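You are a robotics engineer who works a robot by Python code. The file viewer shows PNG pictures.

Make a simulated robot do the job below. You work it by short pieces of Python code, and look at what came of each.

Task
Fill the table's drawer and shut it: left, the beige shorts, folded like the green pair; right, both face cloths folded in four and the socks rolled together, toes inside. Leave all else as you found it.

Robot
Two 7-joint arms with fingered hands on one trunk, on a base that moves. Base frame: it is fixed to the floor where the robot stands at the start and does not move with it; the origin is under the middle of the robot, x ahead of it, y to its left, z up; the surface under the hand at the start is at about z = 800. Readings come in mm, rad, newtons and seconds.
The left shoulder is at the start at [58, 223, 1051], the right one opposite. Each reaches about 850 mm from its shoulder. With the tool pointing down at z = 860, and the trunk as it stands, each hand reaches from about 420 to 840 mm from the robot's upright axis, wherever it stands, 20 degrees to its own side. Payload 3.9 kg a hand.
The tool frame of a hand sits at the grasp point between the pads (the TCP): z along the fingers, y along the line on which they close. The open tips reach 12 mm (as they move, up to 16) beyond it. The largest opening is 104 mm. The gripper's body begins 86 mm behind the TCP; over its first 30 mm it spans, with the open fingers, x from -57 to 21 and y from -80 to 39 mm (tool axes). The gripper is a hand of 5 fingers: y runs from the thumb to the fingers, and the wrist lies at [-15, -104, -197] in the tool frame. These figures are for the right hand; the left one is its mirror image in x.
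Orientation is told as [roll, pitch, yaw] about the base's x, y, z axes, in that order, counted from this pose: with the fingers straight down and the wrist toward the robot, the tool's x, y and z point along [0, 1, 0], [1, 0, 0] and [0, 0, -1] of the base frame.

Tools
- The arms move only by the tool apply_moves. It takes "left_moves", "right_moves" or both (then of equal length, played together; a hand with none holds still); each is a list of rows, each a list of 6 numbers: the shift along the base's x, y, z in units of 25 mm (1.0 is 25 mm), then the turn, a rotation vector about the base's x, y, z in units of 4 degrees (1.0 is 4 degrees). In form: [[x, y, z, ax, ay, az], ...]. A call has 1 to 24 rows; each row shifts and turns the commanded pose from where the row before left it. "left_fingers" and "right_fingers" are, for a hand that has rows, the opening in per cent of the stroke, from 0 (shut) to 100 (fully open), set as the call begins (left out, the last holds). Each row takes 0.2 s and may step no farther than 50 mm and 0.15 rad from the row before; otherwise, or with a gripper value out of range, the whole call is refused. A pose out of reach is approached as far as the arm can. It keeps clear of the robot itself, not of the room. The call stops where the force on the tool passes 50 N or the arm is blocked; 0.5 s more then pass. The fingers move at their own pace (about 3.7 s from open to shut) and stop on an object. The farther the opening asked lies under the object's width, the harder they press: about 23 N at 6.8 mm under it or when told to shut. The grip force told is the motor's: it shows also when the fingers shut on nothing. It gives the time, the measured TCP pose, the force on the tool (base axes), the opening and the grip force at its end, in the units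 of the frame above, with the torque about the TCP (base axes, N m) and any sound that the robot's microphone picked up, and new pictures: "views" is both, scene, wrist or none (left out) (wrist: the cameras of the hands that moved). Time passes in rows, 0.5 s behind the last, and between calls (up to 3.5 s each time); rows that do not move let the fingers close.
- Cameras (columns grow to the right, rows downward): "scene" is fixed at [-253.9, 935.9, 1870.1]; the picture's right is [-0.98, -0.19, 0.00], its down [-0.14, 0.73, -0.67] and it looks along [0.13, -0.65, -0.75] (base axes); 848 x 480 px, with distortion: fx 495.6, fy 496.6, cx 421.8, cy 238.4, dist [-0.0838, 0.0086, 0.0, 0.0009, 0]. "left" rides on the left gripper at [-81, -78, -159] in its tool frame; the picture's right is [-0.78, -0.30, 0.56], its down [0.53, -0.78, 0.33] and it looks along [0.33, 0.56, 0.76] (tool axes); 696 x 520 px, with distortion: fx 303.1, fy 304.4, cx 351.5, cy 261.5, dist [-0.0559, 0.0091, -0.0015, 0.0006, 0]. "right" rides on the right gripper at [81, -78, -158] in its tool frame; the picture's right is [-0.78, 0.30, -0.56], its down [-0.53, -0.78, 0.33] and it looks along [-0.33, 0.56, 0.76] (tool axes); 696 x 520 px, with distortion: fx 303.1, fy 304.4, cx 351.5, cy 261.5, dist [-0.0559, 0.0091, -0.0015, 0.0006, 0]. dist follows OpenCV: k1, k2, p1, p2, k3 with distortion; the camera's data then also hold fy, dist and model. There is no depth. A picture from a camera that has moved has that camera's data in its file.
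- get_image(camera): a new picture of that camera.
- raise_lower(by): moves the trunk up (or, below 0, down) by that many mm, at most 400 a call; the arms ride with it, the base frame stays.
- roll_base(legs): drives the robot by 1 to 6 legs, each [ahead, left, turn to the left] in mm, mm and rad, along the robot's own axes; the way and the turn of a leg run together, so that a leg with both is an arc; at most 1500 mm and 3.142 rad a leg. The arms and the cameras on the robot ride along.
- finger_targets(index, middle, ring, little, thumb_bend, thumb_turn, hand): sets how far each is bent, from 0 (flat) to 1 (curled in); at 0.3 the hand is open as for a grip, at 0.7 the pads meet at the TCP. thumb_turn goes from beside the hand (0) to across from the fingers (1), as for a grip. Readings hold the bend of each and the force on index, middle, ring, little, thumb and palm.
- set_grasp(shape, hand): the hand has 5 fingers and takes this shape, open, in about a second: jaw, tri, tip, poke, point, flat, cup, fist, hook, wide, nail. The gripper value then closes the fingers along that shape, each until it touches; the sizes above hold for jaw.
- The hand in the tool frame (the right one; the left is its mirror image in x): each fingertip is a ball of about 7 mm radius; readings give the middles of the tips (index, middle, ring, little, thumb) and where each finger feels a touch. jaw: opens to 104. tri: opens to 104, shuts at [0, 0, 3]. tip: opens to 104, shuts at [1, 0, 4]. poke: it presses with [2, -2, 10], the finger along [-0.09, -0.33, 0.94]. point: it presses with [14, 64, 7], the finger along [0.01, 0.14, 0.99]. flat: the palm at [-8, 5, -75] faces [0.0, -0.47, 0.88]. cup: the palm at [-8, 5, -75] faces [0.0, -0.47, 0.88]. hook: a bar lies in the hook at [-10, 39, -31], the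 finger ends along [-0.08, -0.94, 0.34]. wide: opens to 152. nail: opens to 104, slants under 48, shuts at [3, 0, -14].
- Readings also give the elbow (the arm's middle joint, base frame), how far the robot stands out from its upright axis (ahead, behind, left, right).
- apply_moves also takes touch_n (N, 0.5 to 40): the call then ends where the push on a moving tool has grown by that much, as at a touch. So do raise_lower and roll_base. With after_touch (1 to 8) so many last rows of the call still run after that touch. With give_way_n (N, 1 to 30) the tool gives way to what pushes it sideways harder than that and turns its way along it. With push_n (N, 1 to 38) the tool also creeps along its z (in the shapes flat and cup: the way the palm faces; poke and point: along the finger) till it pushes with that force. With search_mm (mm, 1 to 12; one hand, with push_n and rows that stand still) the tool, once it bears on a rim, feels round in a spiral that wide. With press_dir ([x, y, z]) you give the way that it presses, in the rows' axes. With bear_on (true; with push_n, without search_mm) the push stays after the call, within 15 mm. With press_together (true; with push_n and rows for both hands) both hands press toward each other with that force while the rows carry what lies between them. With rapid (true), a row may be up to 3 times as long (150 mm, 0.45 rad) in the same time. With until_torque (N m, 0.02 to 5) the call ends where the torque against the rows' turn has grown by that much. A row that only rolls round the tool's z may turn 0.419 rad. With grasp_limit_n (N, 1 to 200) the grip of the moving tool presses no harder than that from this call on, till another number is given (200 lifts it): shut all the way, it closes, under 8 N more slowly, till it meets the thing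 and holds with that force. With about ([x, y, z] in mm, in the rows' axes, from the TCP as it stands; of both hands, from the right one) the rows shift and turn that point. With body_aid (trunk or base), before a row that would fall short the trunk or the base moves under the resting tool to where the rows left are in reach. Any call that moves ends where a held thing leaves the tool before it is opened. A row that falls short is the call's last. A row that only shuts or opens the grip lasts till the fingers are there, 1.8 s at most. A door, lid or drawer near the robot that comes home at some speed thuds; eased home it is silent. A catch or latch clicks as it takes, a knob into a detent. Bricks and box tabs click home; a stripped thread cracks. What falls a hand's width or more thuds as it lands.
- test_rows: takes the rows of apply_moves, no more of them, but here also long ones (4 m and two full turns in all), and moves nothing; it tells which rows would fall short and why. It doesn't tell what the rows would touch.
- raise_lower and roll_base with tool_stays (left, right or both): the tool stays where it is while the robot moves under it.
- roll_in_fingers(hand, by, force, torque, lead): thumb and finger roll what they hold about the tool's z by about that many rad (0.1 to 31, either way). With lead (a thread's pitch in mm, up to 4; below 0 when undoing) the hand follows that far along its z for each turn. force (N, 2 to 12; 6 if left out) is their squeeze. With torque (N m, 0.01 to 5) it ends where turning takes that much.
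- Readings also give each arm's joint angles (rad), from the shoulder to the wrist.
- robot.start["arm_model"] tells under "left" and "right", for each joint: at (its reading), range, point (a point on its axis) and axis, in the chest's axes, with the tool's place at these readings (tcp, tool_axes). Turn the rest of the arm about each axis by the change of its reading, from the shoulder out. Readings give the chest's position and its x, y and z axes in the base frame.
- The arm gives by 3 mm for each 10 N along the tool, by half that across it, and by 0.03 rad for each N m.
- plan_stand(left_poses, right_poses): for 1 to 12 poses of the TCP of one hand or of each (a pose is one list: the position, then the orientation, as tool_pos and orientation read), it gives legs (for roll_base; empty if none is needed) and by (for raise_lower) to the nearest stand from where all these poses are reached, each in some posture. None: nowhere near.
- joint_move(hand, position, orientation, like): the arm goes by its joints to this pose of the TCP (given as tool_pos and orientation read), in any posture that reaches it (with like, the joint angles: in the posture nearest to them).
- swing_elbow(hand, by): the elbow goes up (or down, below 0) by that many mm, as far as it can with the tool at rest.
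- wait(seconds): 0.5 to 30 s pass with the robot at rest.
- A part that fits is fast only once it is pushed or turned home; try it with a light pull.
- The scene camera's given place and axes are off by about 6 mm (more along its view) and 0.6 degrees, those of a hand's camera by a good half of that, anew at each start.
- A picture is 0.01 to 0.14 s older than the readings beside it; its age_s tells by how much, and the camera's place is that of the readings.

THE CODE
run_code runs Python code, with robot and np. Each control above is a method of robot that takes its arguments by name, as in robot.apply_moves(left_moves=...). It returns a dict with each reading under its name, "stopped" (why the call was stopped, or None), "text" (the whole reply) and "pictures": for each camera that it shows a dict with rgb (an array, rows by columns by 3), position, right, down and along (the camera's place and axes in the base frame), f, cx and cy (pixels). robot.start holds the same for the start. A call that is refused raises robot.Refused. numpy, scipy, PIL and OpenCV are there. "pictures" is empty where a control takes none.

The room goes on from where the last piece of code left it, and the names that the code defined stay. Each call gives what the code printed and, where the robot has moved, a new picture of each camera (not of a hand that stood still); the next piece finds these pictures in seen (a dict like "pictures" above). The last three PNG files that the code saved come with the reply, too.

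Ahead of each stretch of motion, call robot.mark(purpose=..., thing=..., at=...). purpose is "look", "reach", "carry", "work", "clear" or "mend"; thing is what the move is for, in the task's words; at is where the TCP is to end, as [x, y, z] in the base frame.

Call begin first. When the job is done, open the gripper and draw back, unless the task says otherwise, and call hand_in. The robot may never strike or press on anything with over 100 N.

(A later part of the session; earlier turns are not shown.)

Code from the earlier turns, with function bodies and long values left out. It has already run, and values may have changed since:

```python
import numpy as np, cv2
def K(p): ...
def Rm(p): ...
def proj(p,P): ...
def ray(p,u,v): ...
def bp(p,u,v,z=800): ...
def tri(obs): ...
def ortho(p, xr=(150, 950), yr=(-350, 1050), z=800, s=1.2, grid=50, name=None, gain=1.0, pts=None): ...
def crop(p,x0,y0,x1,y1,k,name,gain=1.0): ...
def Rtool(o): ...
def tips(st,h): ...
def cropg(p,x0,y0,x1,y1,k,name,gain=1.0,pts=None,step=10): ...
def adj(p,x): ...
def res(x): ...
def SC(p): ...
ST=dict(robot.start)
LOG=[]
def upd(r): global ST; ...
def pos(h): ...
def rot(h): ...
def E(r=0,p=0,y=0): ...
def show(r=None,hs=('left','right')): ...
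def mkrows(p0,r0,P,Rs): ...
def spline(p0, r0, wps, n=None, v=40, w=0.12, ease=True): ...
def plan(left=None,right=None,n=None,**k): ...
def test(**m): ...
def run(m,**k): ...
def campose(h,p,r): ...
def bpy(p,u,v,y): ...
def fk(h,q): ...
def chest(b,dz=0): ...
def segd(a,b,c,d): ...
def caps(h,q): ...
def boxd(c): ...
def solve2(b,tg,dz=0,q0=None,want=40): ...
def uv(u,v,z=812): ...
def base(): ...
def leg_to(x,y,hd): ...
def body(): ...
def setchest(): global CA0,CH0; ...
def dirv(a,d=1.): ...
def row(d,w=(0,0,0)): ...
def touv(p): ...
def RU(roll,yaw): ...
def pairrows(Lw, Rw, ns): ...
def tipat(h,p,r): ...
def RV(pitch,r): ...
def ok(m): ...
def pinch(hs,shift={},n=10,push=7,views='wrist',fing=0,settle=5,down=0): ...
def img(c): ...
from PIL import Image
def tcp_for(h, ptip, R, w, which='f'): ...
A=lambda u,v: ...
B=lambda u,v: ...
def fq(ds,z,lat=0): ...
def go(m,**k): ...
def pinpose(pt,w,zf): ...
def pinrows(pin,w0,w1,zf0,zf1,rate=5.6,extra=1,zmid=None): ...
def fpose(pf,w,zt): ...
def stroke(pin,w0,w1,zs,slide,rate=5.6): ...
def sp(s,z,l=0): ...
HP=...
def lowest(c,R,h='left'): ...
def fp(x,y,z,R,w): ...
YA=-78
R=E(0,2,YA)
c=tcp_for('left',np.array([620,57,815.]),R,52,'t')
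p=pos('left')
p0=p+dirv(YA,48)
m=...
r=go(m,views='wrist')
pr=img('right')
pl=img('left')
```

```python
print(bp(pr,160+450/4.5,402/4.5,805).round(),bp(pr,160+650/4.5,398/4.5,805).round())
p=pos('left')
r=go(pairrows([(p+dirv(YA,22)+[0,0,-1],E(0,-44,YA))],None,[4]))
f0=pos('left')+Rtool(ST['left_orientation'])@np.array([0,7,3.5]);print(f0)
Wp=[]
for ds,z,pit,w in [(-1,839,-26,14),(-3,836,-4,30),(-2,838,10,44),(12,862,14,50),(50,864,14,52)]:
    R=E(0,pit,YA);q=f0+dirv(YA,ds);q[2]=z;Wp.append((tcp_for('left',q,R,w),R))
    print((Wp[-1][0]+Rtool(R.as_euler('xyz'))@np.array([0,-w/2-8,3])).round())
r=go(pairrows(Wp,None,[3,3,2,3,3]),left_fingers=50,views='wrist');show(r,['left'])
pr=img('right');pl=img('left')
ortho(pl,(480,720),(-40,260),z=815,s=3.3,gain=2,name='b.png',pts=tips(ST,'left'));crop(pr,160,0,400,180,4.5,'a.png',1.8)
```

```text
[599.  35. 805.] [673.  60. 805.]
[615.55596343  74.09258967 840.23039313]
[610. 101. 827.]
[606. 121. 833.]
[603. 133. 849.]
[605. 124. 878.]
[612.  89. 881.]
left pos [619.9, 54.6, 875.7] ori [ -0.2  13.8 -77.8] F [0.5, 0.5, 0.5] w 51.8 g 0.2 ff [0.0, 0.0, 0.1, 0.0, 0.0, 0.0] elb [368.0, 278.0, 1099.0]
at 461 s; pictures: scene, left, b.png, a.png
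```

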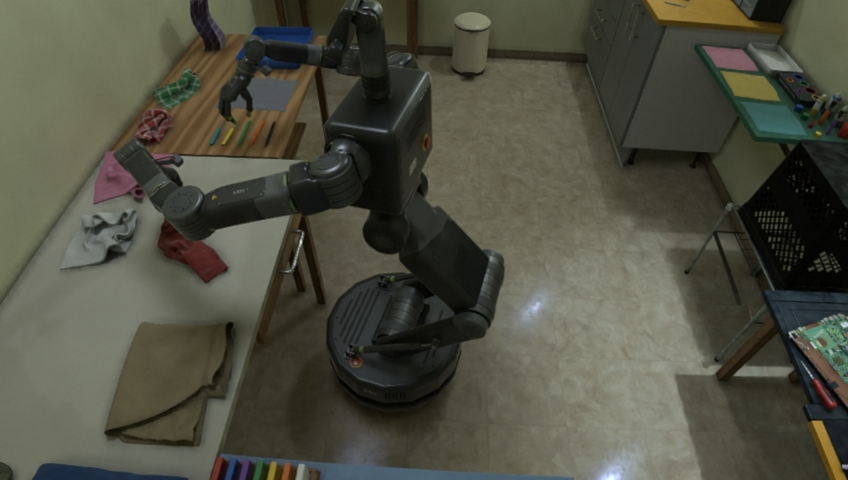

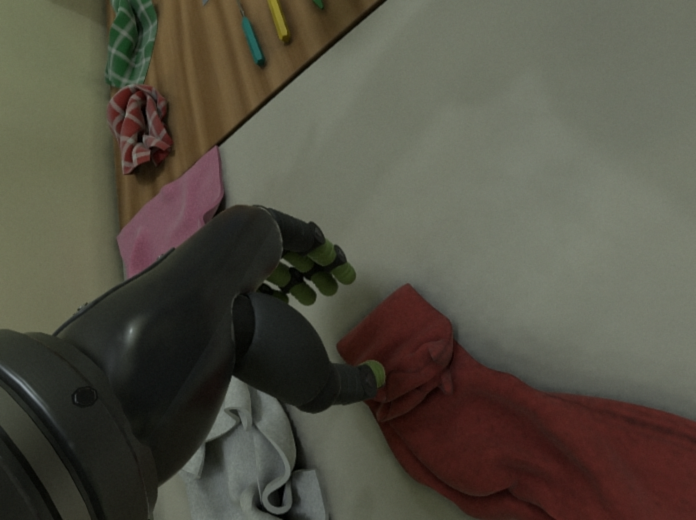

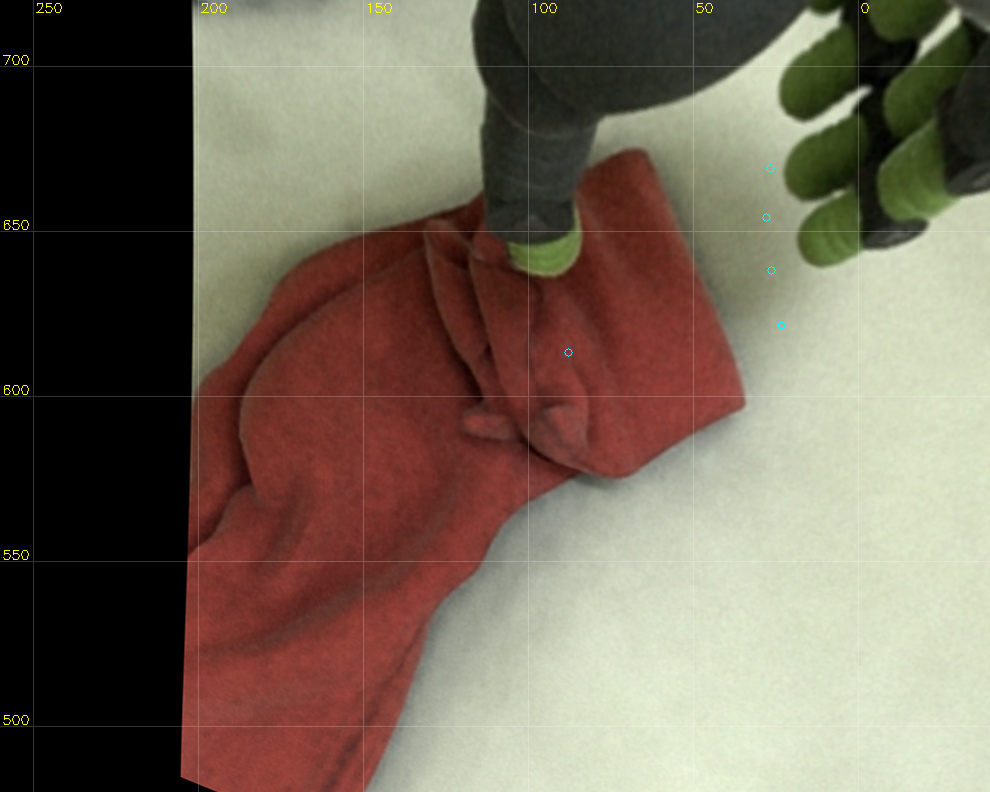

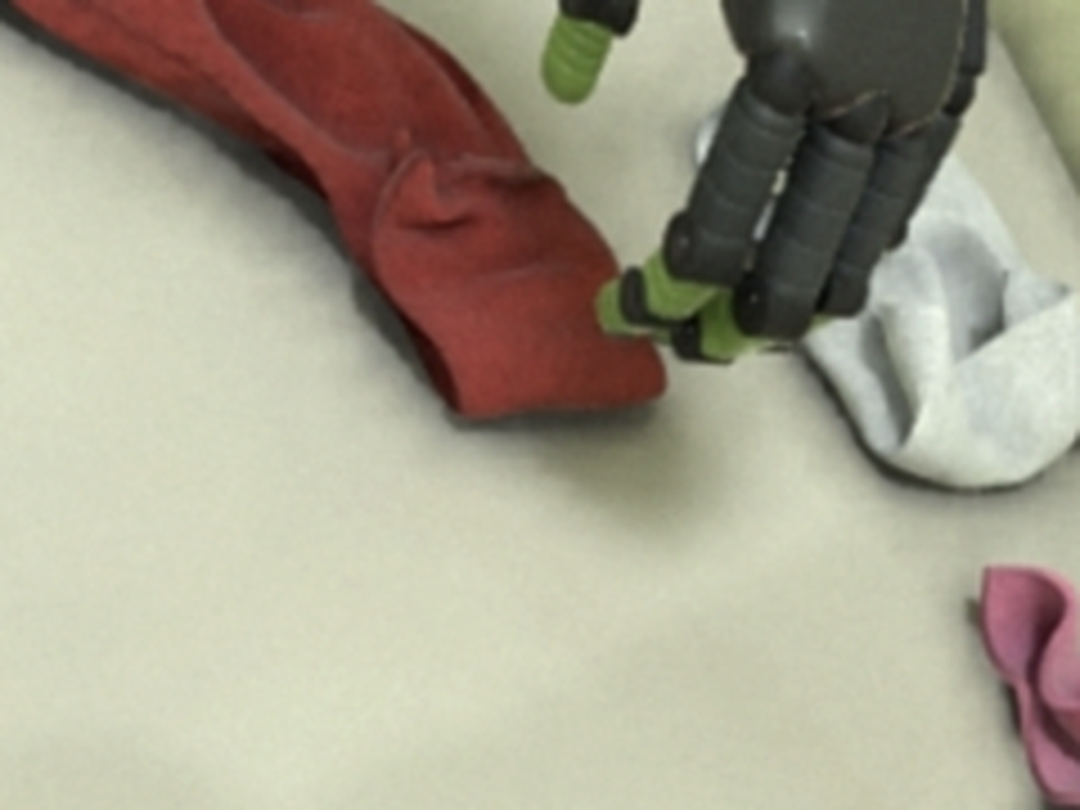

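```python
S=SC(img('scene'));L=img('left');Rr=img('right')
ortho(S,(200,1100),(-350,750),800,1.0,name='a.png')
Image.fromarray(L['rgb']).resize((1044,780),Image.LANCZOS).save('b.png')
crop(Rr,120,0,440,220,3.2,'c.png')
show()
print(HP)
```

```text
left pos [619.9, 54.6, 875.7] ori [ -0.2  13.8 -77.8] F [0.5, 0.5, 0.5] w 51.8 g 0.2 ff [0.0, 0.0, 0.1, 0.0, 0.0, 0.0] elb [368.0, 278.0, 1099.0]
right pos [545.5, -289.7, 939.8] ori [ 0.2 -0.1 50.3] F [-0.3, 0.0, 0.1] w 37.8 g 0.1 ff [0.0, 0.1, 0.1, 0.0, 0.0, 0.0] elb [215.0, -487.0, 1063.0]
{'wrist': ([15, -104, -197], 48), 'j6': ([20, -137, -241], 55), 'cam': ([-81, -78, -159], 28), 'knI': ([-10, 40, -75], 14), 'knL': ([50, 35, -80], 14), 'pipI': ([-6, 42, -35], 10), 'pipL': ([44, 35, -42], 10), 'back': ([15, -20, -130], 38), 'thumb': ([-5, -48, -55], 16)}
at 461 s; pictures: a.png, b.png, c.png
```

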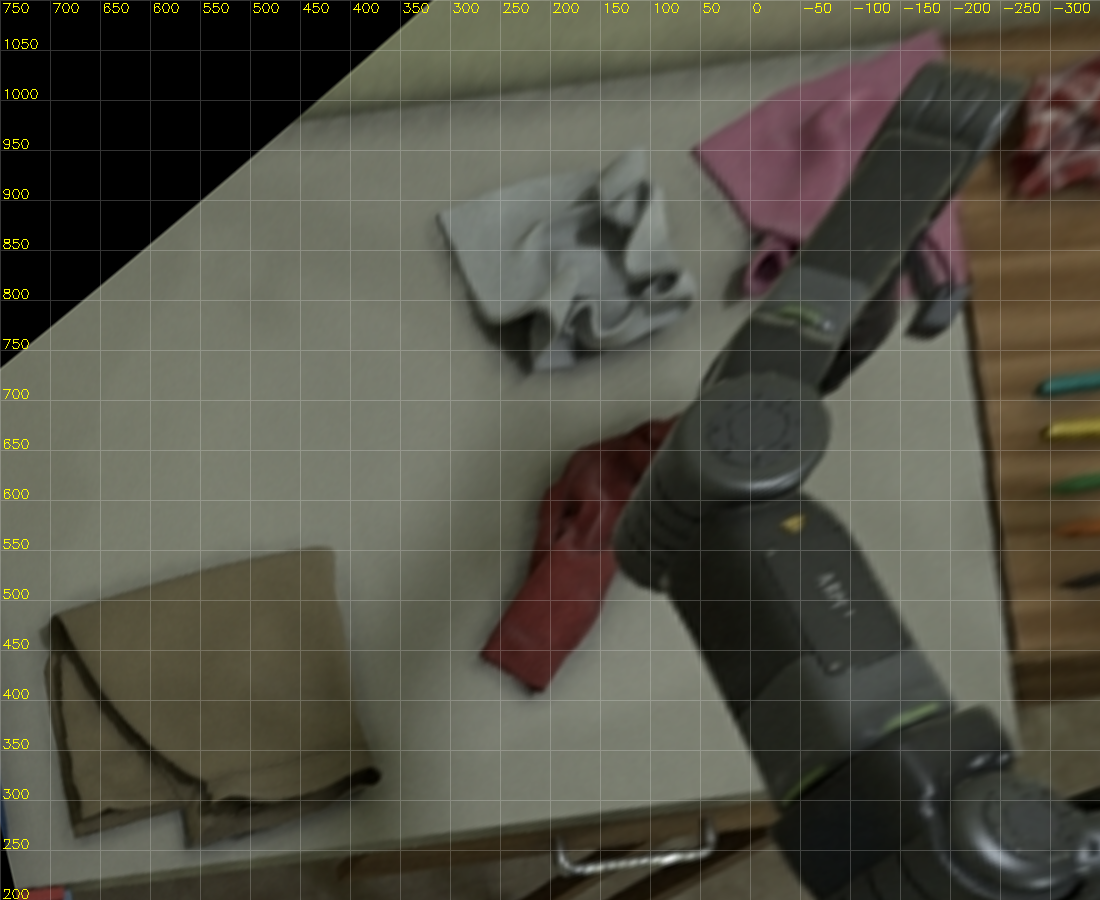

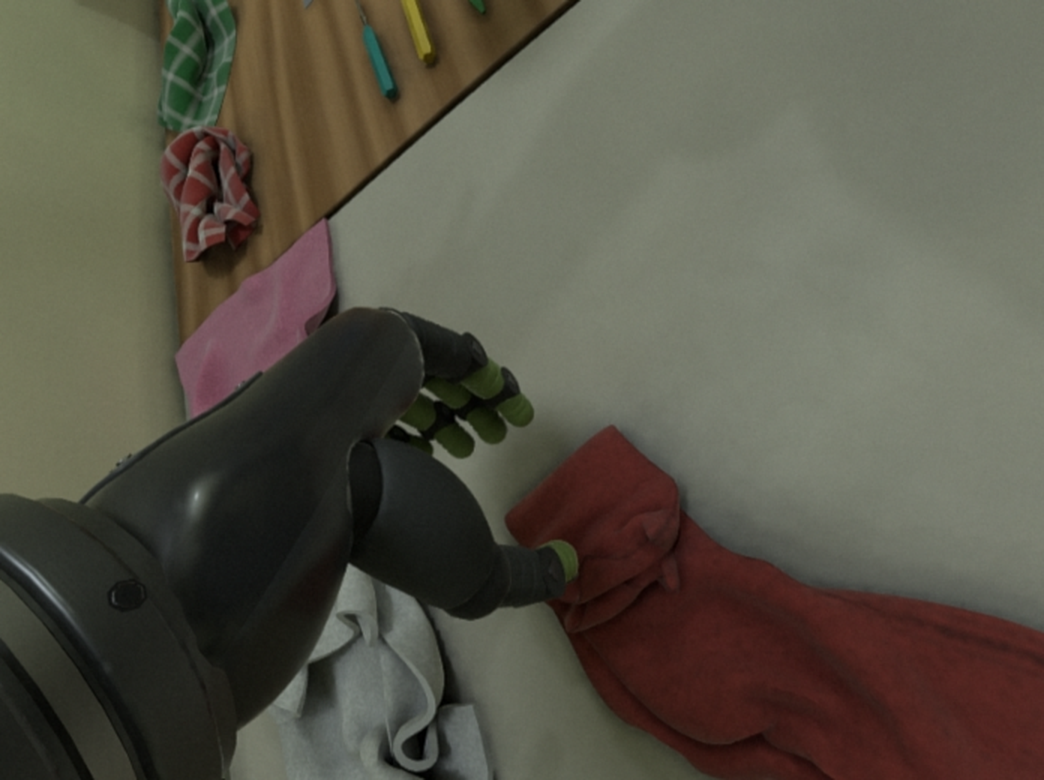

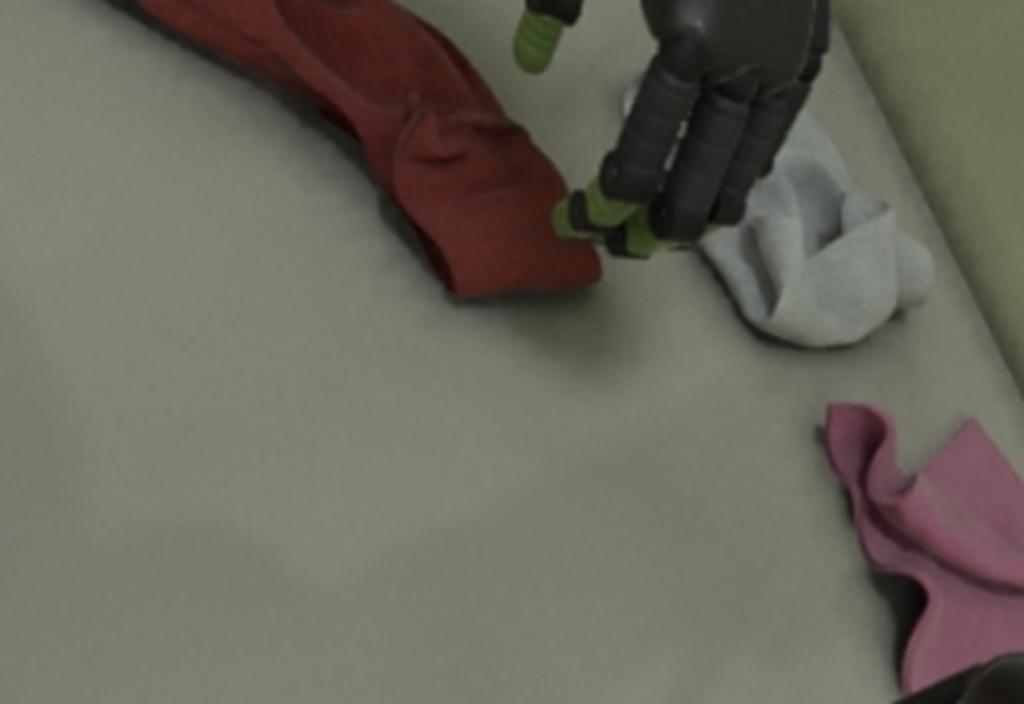

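```python
ortho(L,(380,760),(-40,320),812,2.5,name='a.png',gain=1.6)
ortho(Rr,(380,760),(-40,320),812,2.5,name='b.png',gain=1.6)
print(tips(ST,'left').round())
print(LOG[-3][-1500:])
```

```text
[[621.  23. 864.]
 [638.  26. 864.]
 [654.  28. 868.]
 [669.  27. 879.]
 [613.  88. 881.]]
time: 456.3
left_tool_pos: [610.1, 102.6, 838.0]
left_orientation: [0.01, -0.855, -1.368]
left_wrist_force: [0.2, 0.5, 0.7]
left_torque: [0.07, 0.06, -0.04]
left_width: 0.0
left_grasp_force: 23.5
left_shape: jaw
left_bend: [0.7, 0.7, 0.72, 0.72, 0.69, 1.0]
left_finger forces: [0.0, 0.0, 0.0, 0.0, 0.0, 0.0]
left_fingertips: [[-7.0, 2.1, 4.6], [12.3, 5.3, 5.1], [27.5, -0.4, 1.0], [41.4, 1.6, -12.7], [0.8, -12.1, 3.1]]
left_joint angles: [0.806, 0.588, -0.632, 0.77, 2.41, -1.272, -1.784]
left_elbow: [284.0, 326.0, 968.0]
right_tool_pos: [545.6, -289.3, 939.8]
right_orientation: [0.002, 0.0, 0.878]
right_wrist_force: [-0.1, 0.1, 0.3]
right_torque: [-0.03, 0.0, -0.02]
right_width: 37.8
right_grasp_force: 0.1
right_shape: jaw
right_bend: [0.56, 0.56, 0.56, 0.56, 0.55, 1.0]
right_finger forces: [0.0, 0.1, 0.0, 0.1, 0.0, 0.0]
right_fingertips: [[5.6, 25.6, 3.8], [-11.0, 24.4, 3.0], [-27.0, 25.7, -0.3], [-42.2, 27.2, -11.3], [0.2, -26.5, 2.3]]
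right_joint angles: [1.199, 0.693, -0.944, 1.419, 1.463, -1.258, -0.447]
right_elbow: [215.0, -486.0, 1063.0]
left joints allow a turn about the tool's z of: [0.349, -1.222]
trunk travel left (down, up): [-276.0, 116.0]
robot x, y, heading: [2.6, -36.3, -0.135]
stands out: [640.0, 380.0, 480.0, 500.0]
chest position: [-7.9, -32.3, 1161.2]
chest axes: [[0.9896, -0.1345, -0.0514], [0.1347, 0.9909, -0.0002], [0.051, -0.0067, 0.9987]]
at 461 s; pictures: a.png, b.png
```

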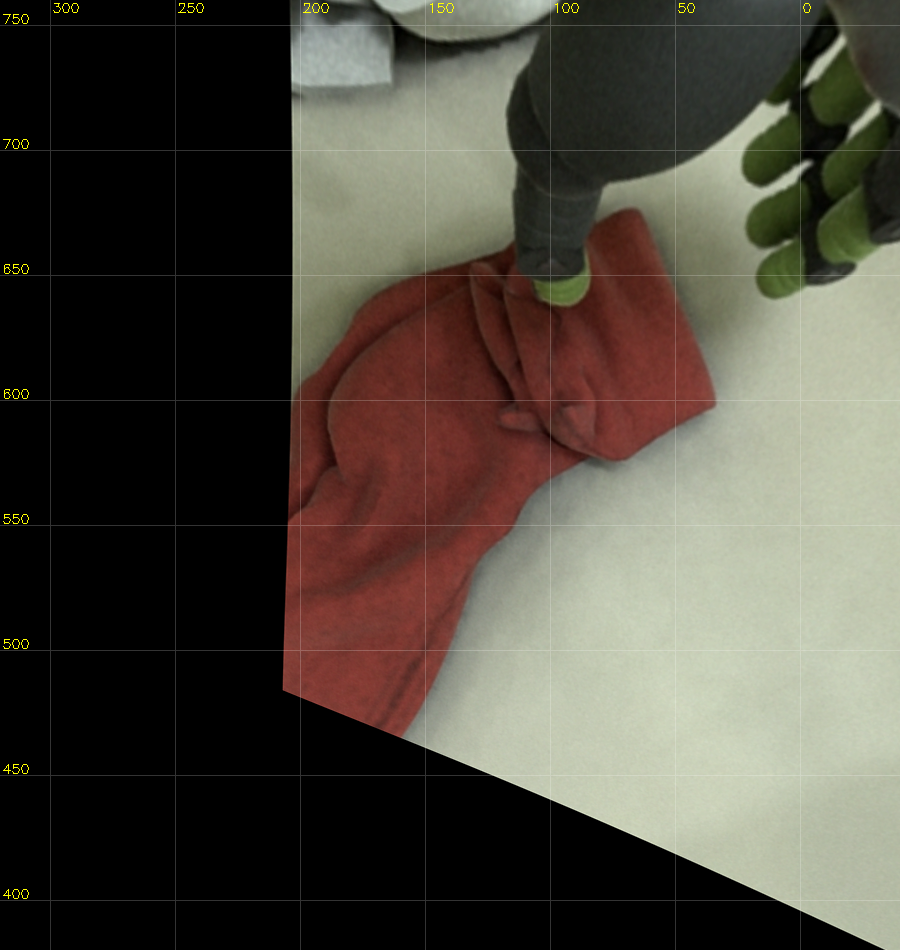

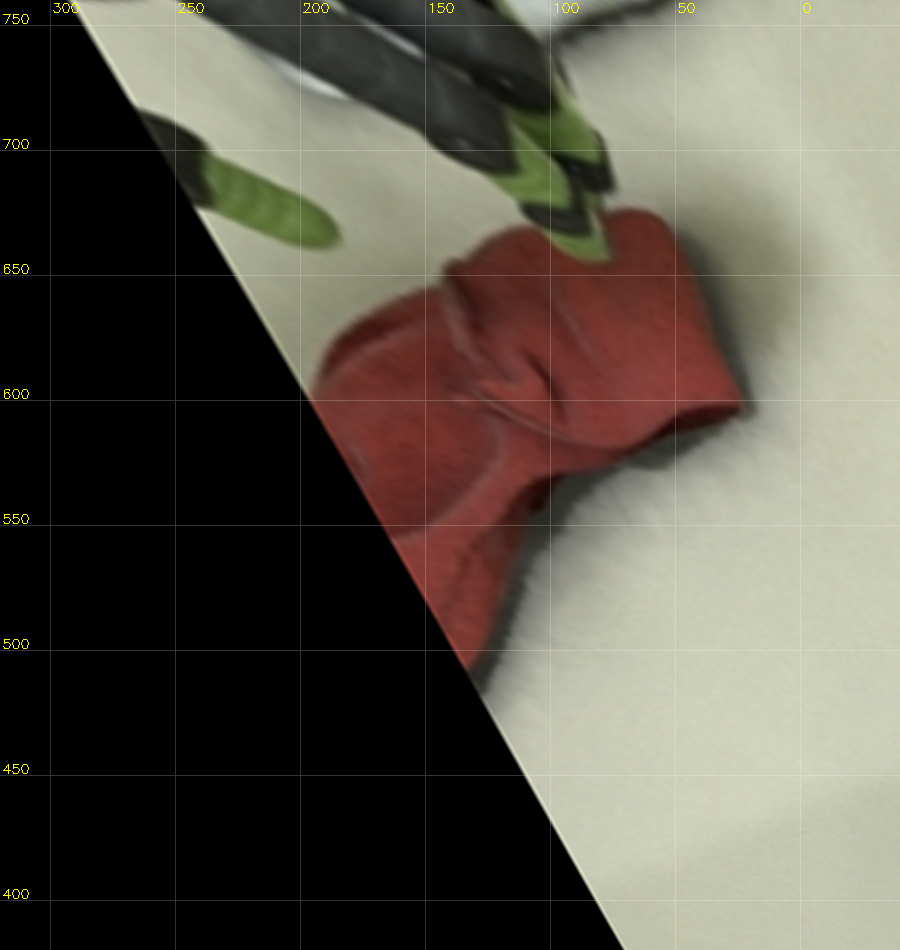

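```python
YA=-68
pt=np.array([621,72,813.0])
pg,Rg=pinpose(pt,36,807.5)
print(pg.round(1),Rg.as_euler('xyz',degrees=True).round(1))
u=dirv(118,1)
pc=pg+dirv(112,15)
path=[(pc+u*12+[0,0,48],E(0,-6,-67)),(pc+u*44+[0,0,76],E(0,-20,-64)),(pc+u*78+[0,0,70],E(0,-34,-60)),(pc+u*96+[0,0,48],E(0,-42,-57)),(pc+u*100+[0,0,30],E(0,-45,-56))]
m=pairrows([(pg+[0,0,20],Rg),(pg,Rg),(pc,Rg)]+path,None,[3,2,1,3,3,3,2,2])
print(robot.test_rows(**m)['text'][:600])
print(lowest(*path[-1]))
```

```text
[630.8  47.7 813.9] [  0.    5.6 -68. ]
every row is in reach
left fingertips at the last pose, as now bent (base frame): [[589.0, 126.0, 864.0], [602.0, 135.0, 864.0], [615.0, 146.0, 868.0], [622.0, 160.0, 877.0], [566.0, 169.0, 818.0]]
{'wrist': (471, 334, 861), 'j6': (445, 382, 862), 'cam': (417, 243, 873), 'knI': (556, 164, 911), 'knL': (601, 204, 911), 'pipI': (576, 142, 888), 'pipL': (611, 178, 888), 'back': (531, 246, 883), 'thumb': (533, 207, 832)}
at 461 s; pictures: scene
```

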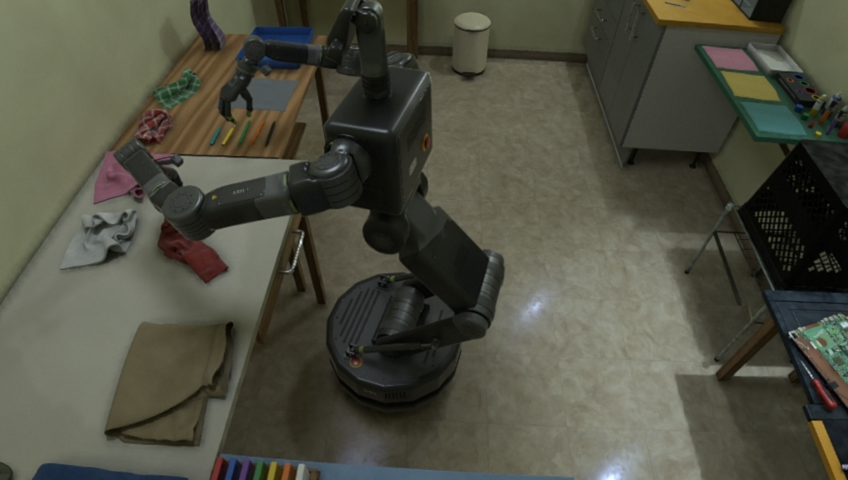

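```python
robot.mark(purpose='reach',thing='socks',at=[float(a) for a in pg])
r=go(pairrows([(pg+[0,0,22],Rg),(pg+[0,0,3],Rg)],None,[3,3]),left_fingers=35,views='wrist');show(r,['left'])
print(tips(ST,'left').round())
Rr=img('right');crop(Rr,160,0,400,180,4,'a.png',1.3)
ortho(img('left'),(500,760),(-40,220),812,3,name='b.png',gain=1.6)
```

```text
left pos [630.5, 47.7, 817.1] ori [  0.    5.8 -68.5] F [0.3, 0.3, 1.7] w 36.3 g 0.1 ff [0.0, 0.1, 0.0, 0.0, 0.0, 0.1] elb [354.0, 288.0, 1059.0]
[[633.  23. 811.]
 [650.  29. 812.]
 [665.  34. 815.]
 [681.  37. 826.]
 [621.  71. 816.]]
at 463 s; pictures: scene, left, a.png, b.png
```

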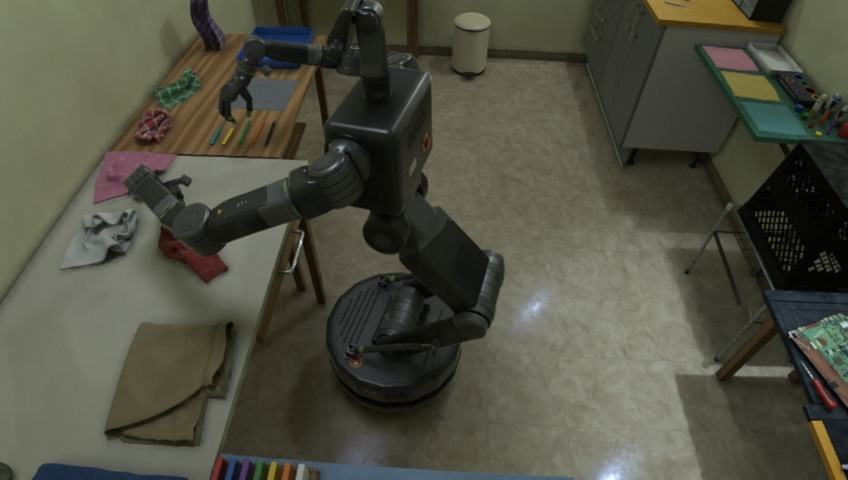

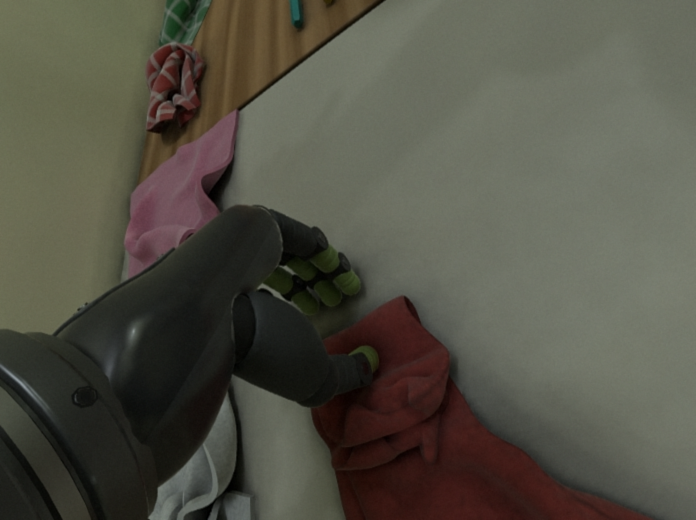

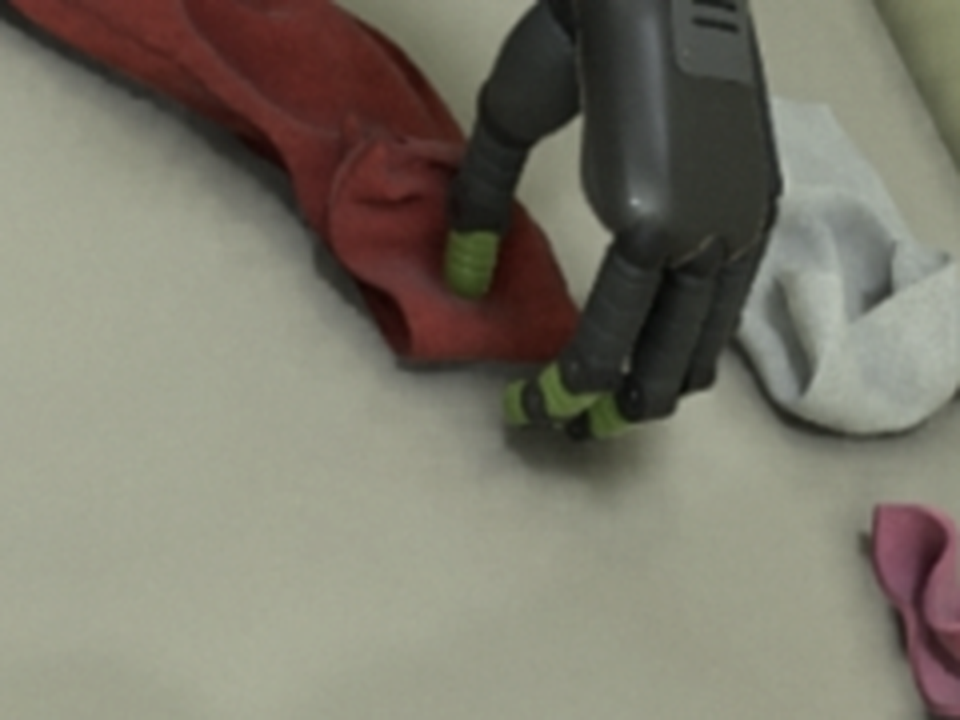

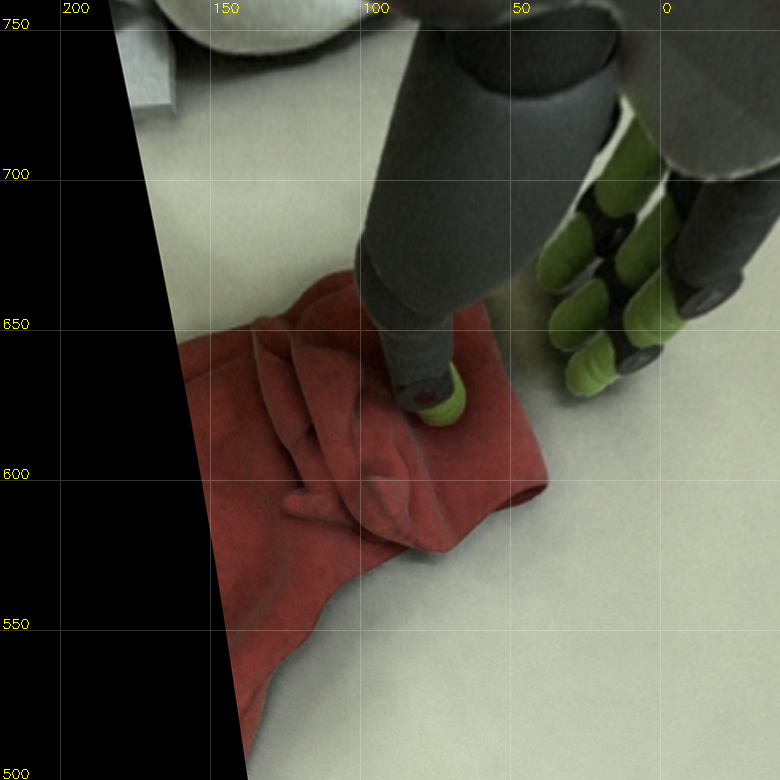

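```python
robot.mark(purpose='work',thing='socks',at=[float(a) for a in pc])
r=pinch(['left'],shift={'left':dirv(112,15)},n=6,push=4,settle=4)
print(tips(ST,'left').round())
Rr=img('right');crop(Rr,160,0,400,180,4,'a.png',1.3)
crop(img('left'),240,220,540,520,3,'b.png',1.7)
```

```text
left pos [630.3, 47.9, 815.9] ori [  0.    5.9 -68.5] F [0.8, -0.1, 3.8] w 35.8 g 0.1 ff [0.1, 0.1, 0.0, 0.0, 0.0, 0.0] elb [354.0, 287.0, 1058.0]
left pos [625.2, 61.0, 817.2] ori [  0.    5.8 -68.1] F [1.0, -0.4, 4.4] w 0.0 g 23.1 ff [0.0, 0.1, 0.0, 0.0, 0.1, 0.0] elb [348.0, 302.0, 1058.0]
[[619.  57. 812.]
 [634.  65. 813.]
 [650.  71. 816.]
 [666.  74. 829.]
 [622.  69. 815.]]
at 467 s; pictures: scene, left, a.png, b.png
```

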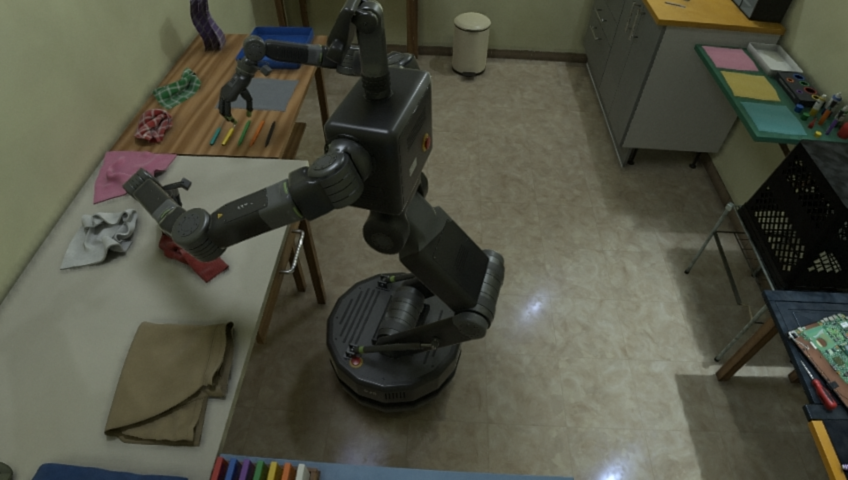

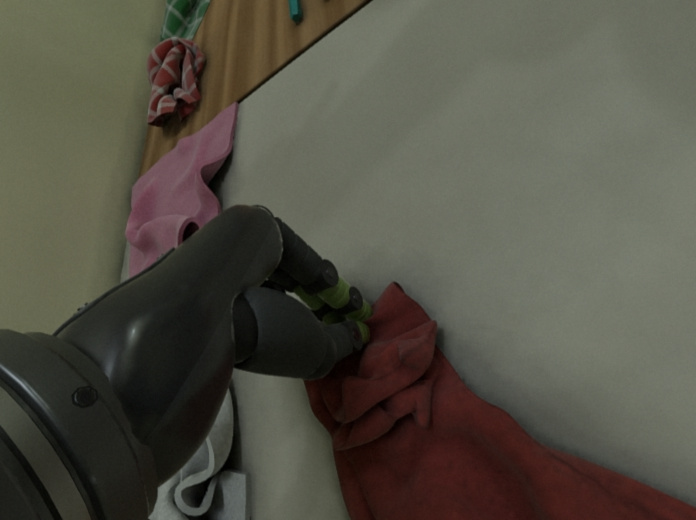

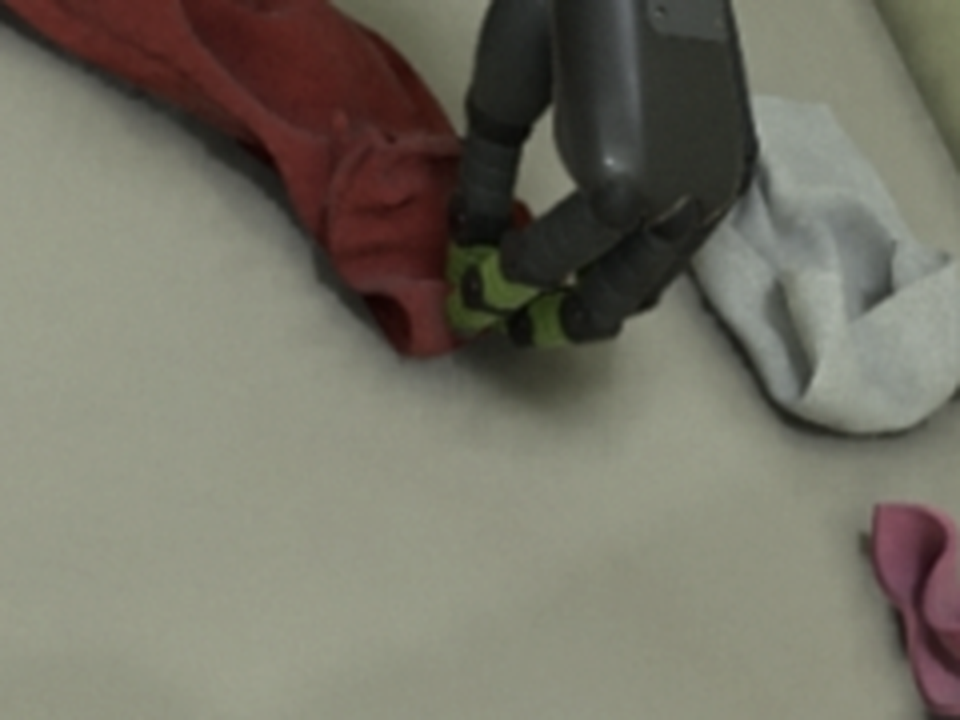

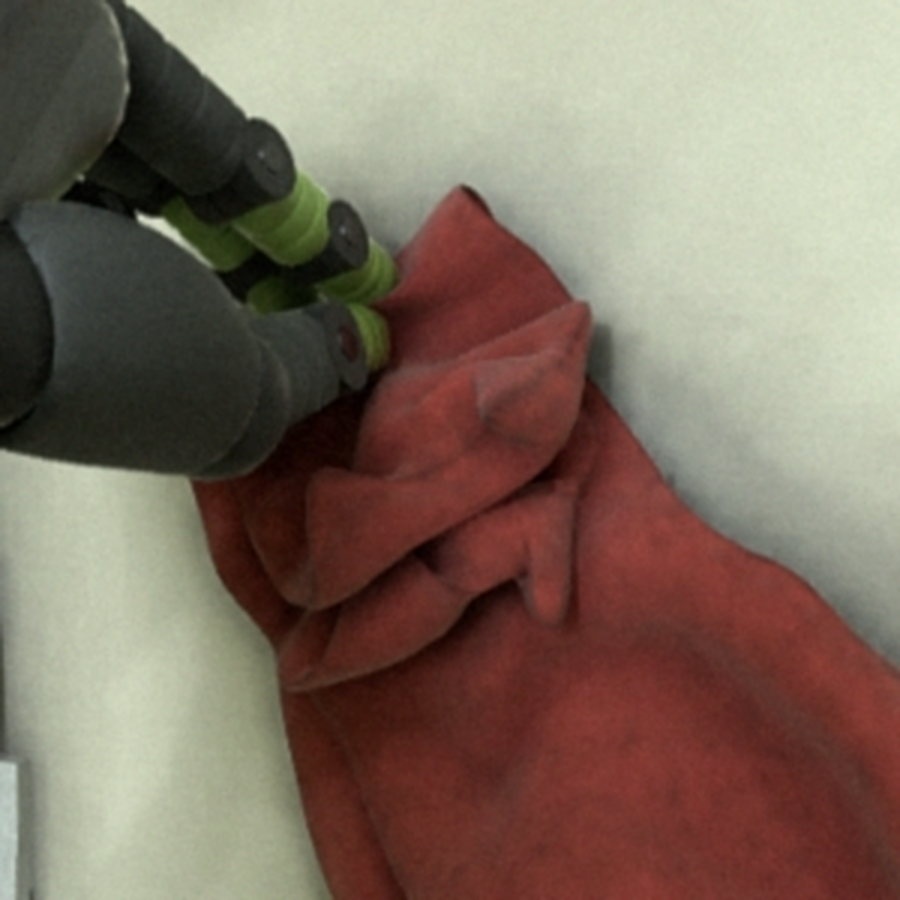

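```python
pc=pos('left');pc[2]=814
path=[(pc+u*12+[0,0,48],E(0,-6,-67)),(pc+u*44+[0,0,76],E(0,-20,-64)),(pc+u*78+[0,0,70],E(0,-34,-60)),(pc+u*96+[0,0,48],E(0,-42,-57)),(pc+u*100+[0,0,30],E(0,-45,-56))]
robot.mark(purpose='work',thing='socks',at=[float(a) for a in path[-1][0]])
r=go(pairrows([(pc+u*3+[0,0,22],E(0,1,-68)),path[0]],None,[2,2]),views='wrist');show(r,['left'])
Rr=img('right');crop(Rr,160,0,400,180,4,'a.png',1.3)
crop(img('left'),240,220,540,520,3,'b.png',1.7)
```

```text
left pos [619.8, 73.1, 860.2] ori [  0.3  -5.9 -67. ] F [0.5, 0.7, 0.1] w 0.0 g 22.9 ff [0.0, 0.0, 0.0, 0.1, 0.1, 0.0] elb [323.0, 349.0, 1055.0]
at 469 s; pictures: scene, left, a.png, b.png
```

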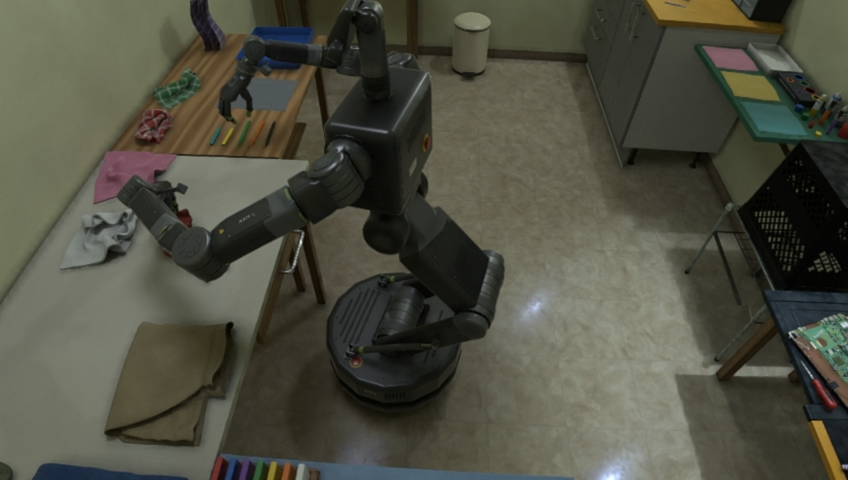

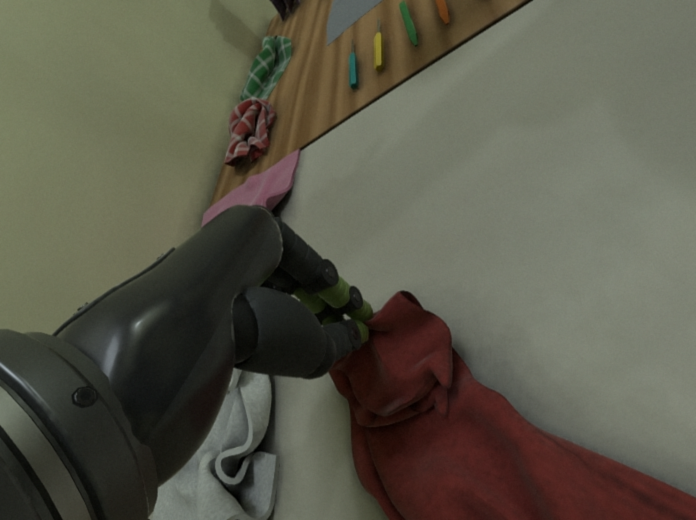

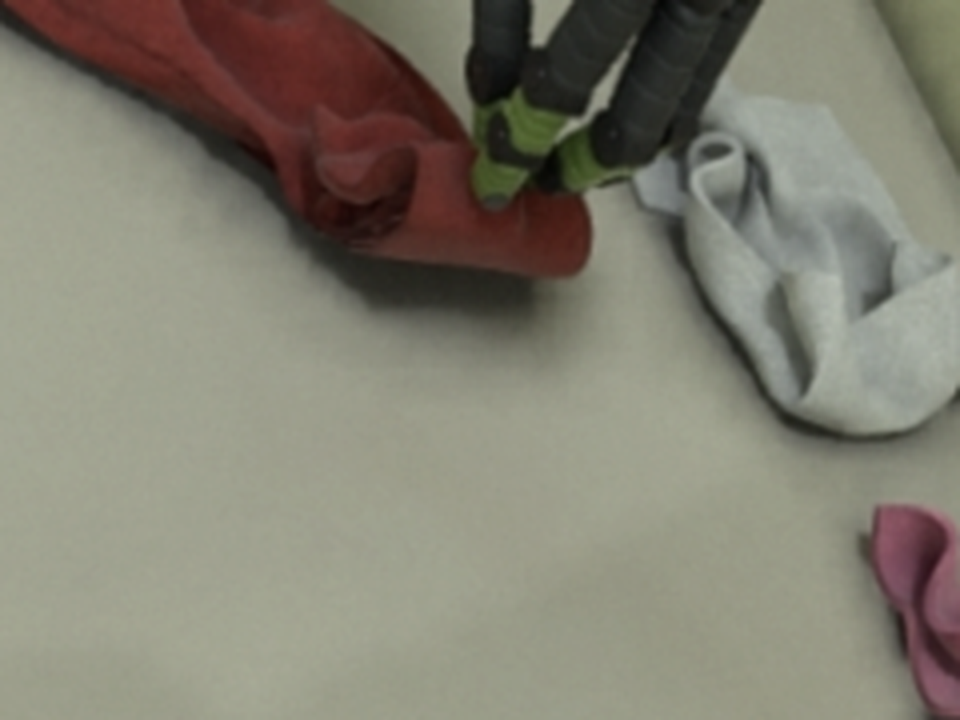

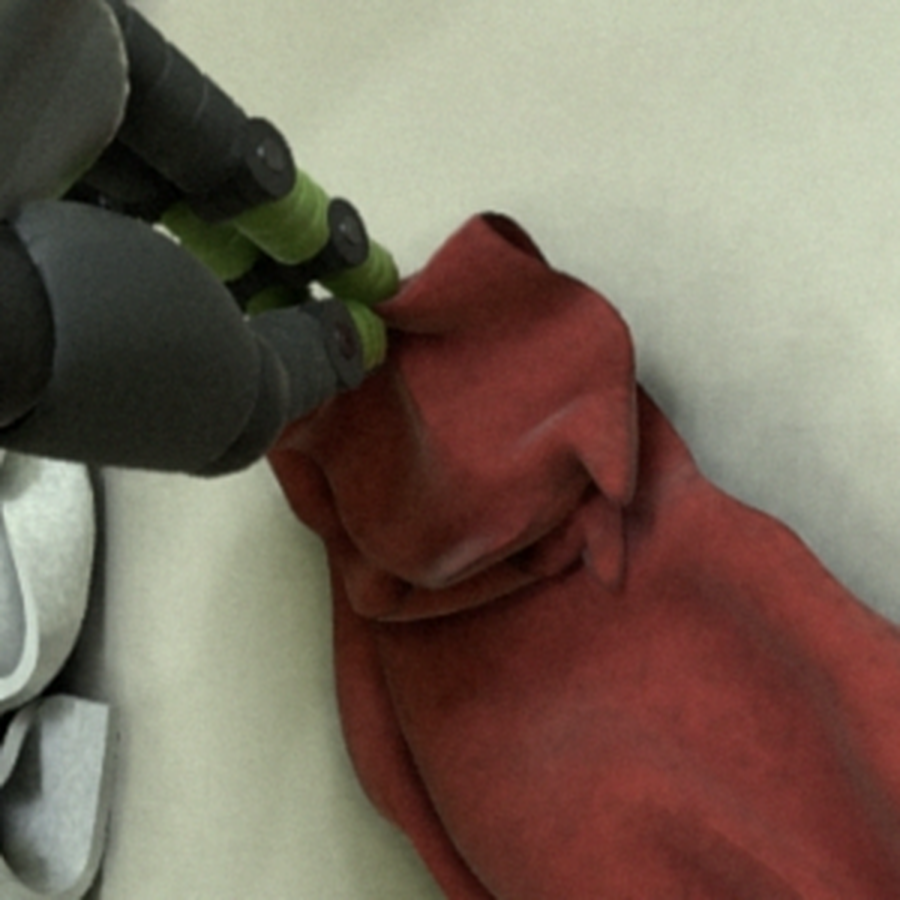

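```python
r=go(pairrows([(pc+u*36+[0,0,78],E(0,-25,-65)),(pc+u*66+[0,0,80],E(0,-42,-61))],None,[3,3]),views='wrist');show(r,['left'])
Rr=img('right');crop(Rr,140,0,380,180,4,'a.png',1.3)
crop(img('left'),240,220,540,520,3,'b.png',1.7)
```

```text
left pos [593.8, 119.1, 893.9] ori [ -0.4 -42.1 -61.1] F [0.3, 0.2, 0.3] w 0.0 g 22.7 ff [0.0, 0.1, 0.0, 0.0, 0.0, 0.0] elb [220.0, 413.0, 988.0]
at 471 s; pictures: scene, left, a.png, b.png
```

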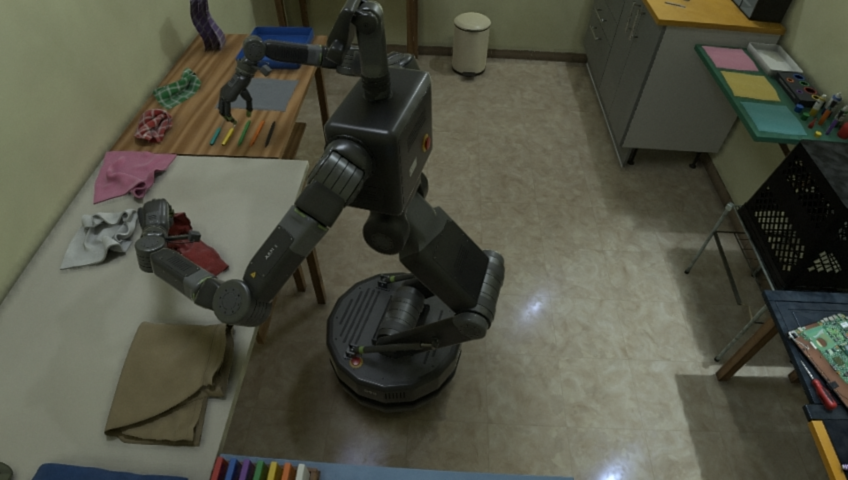

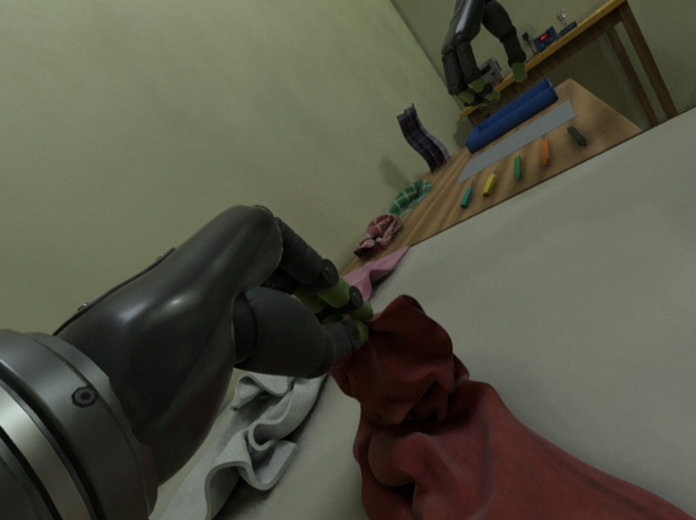

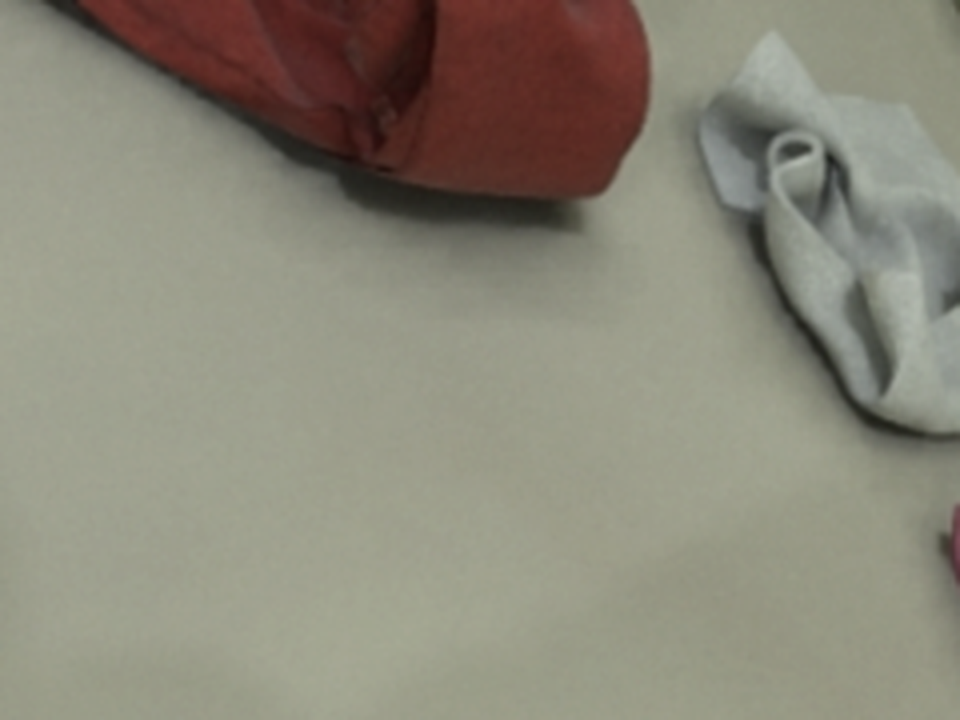

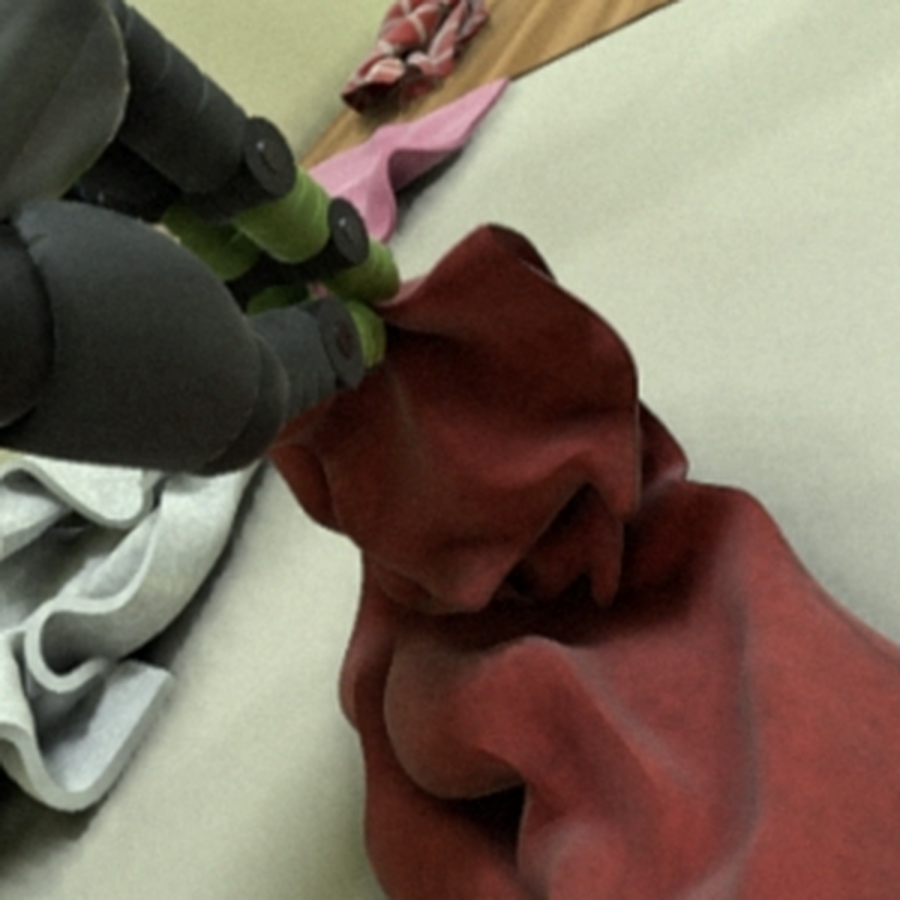

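```python
r=go(pairrows([(pc+u*90+[0,0,66],E(0,-49,-58)),(pc+u*106+[0,0,46],E(0,-50,-56))],None,[3,3]),views='wrist');show(r,['left'])
Rr=img('right');crop(Rr,120,0,360,180,4,'a.png',1.3)
crop(img('left'),240,220,540,520,3,'b.png',1.9)
print(lowest(pos('left'),rot('left')))
```

```text
left pos [575.7, 154.7, 859.6] ori [ -0.1 -49.9 -55.8] F [0.4, 0.3, 0.6] w 0.0 g 23.1 ff [0.0, 0.0, 0.0, 0.1, 0.1, 0.1] elb [170.0, 404.0, 944.0]
{'wrist': (466, 343, 858), 'j6': (439, 391, 854), 'cam': (412, 251, 874), 'knI': (549, 175, 924), 'knL': (595, 214, 923), 'pipI': (570, 151, 904), 'pipL': (606, 187, 903), 'back': (525, 256, 890), 'thumb': (530, 212, 842)}
at 473 s; pictures: scene, left, a.png, b.png
```

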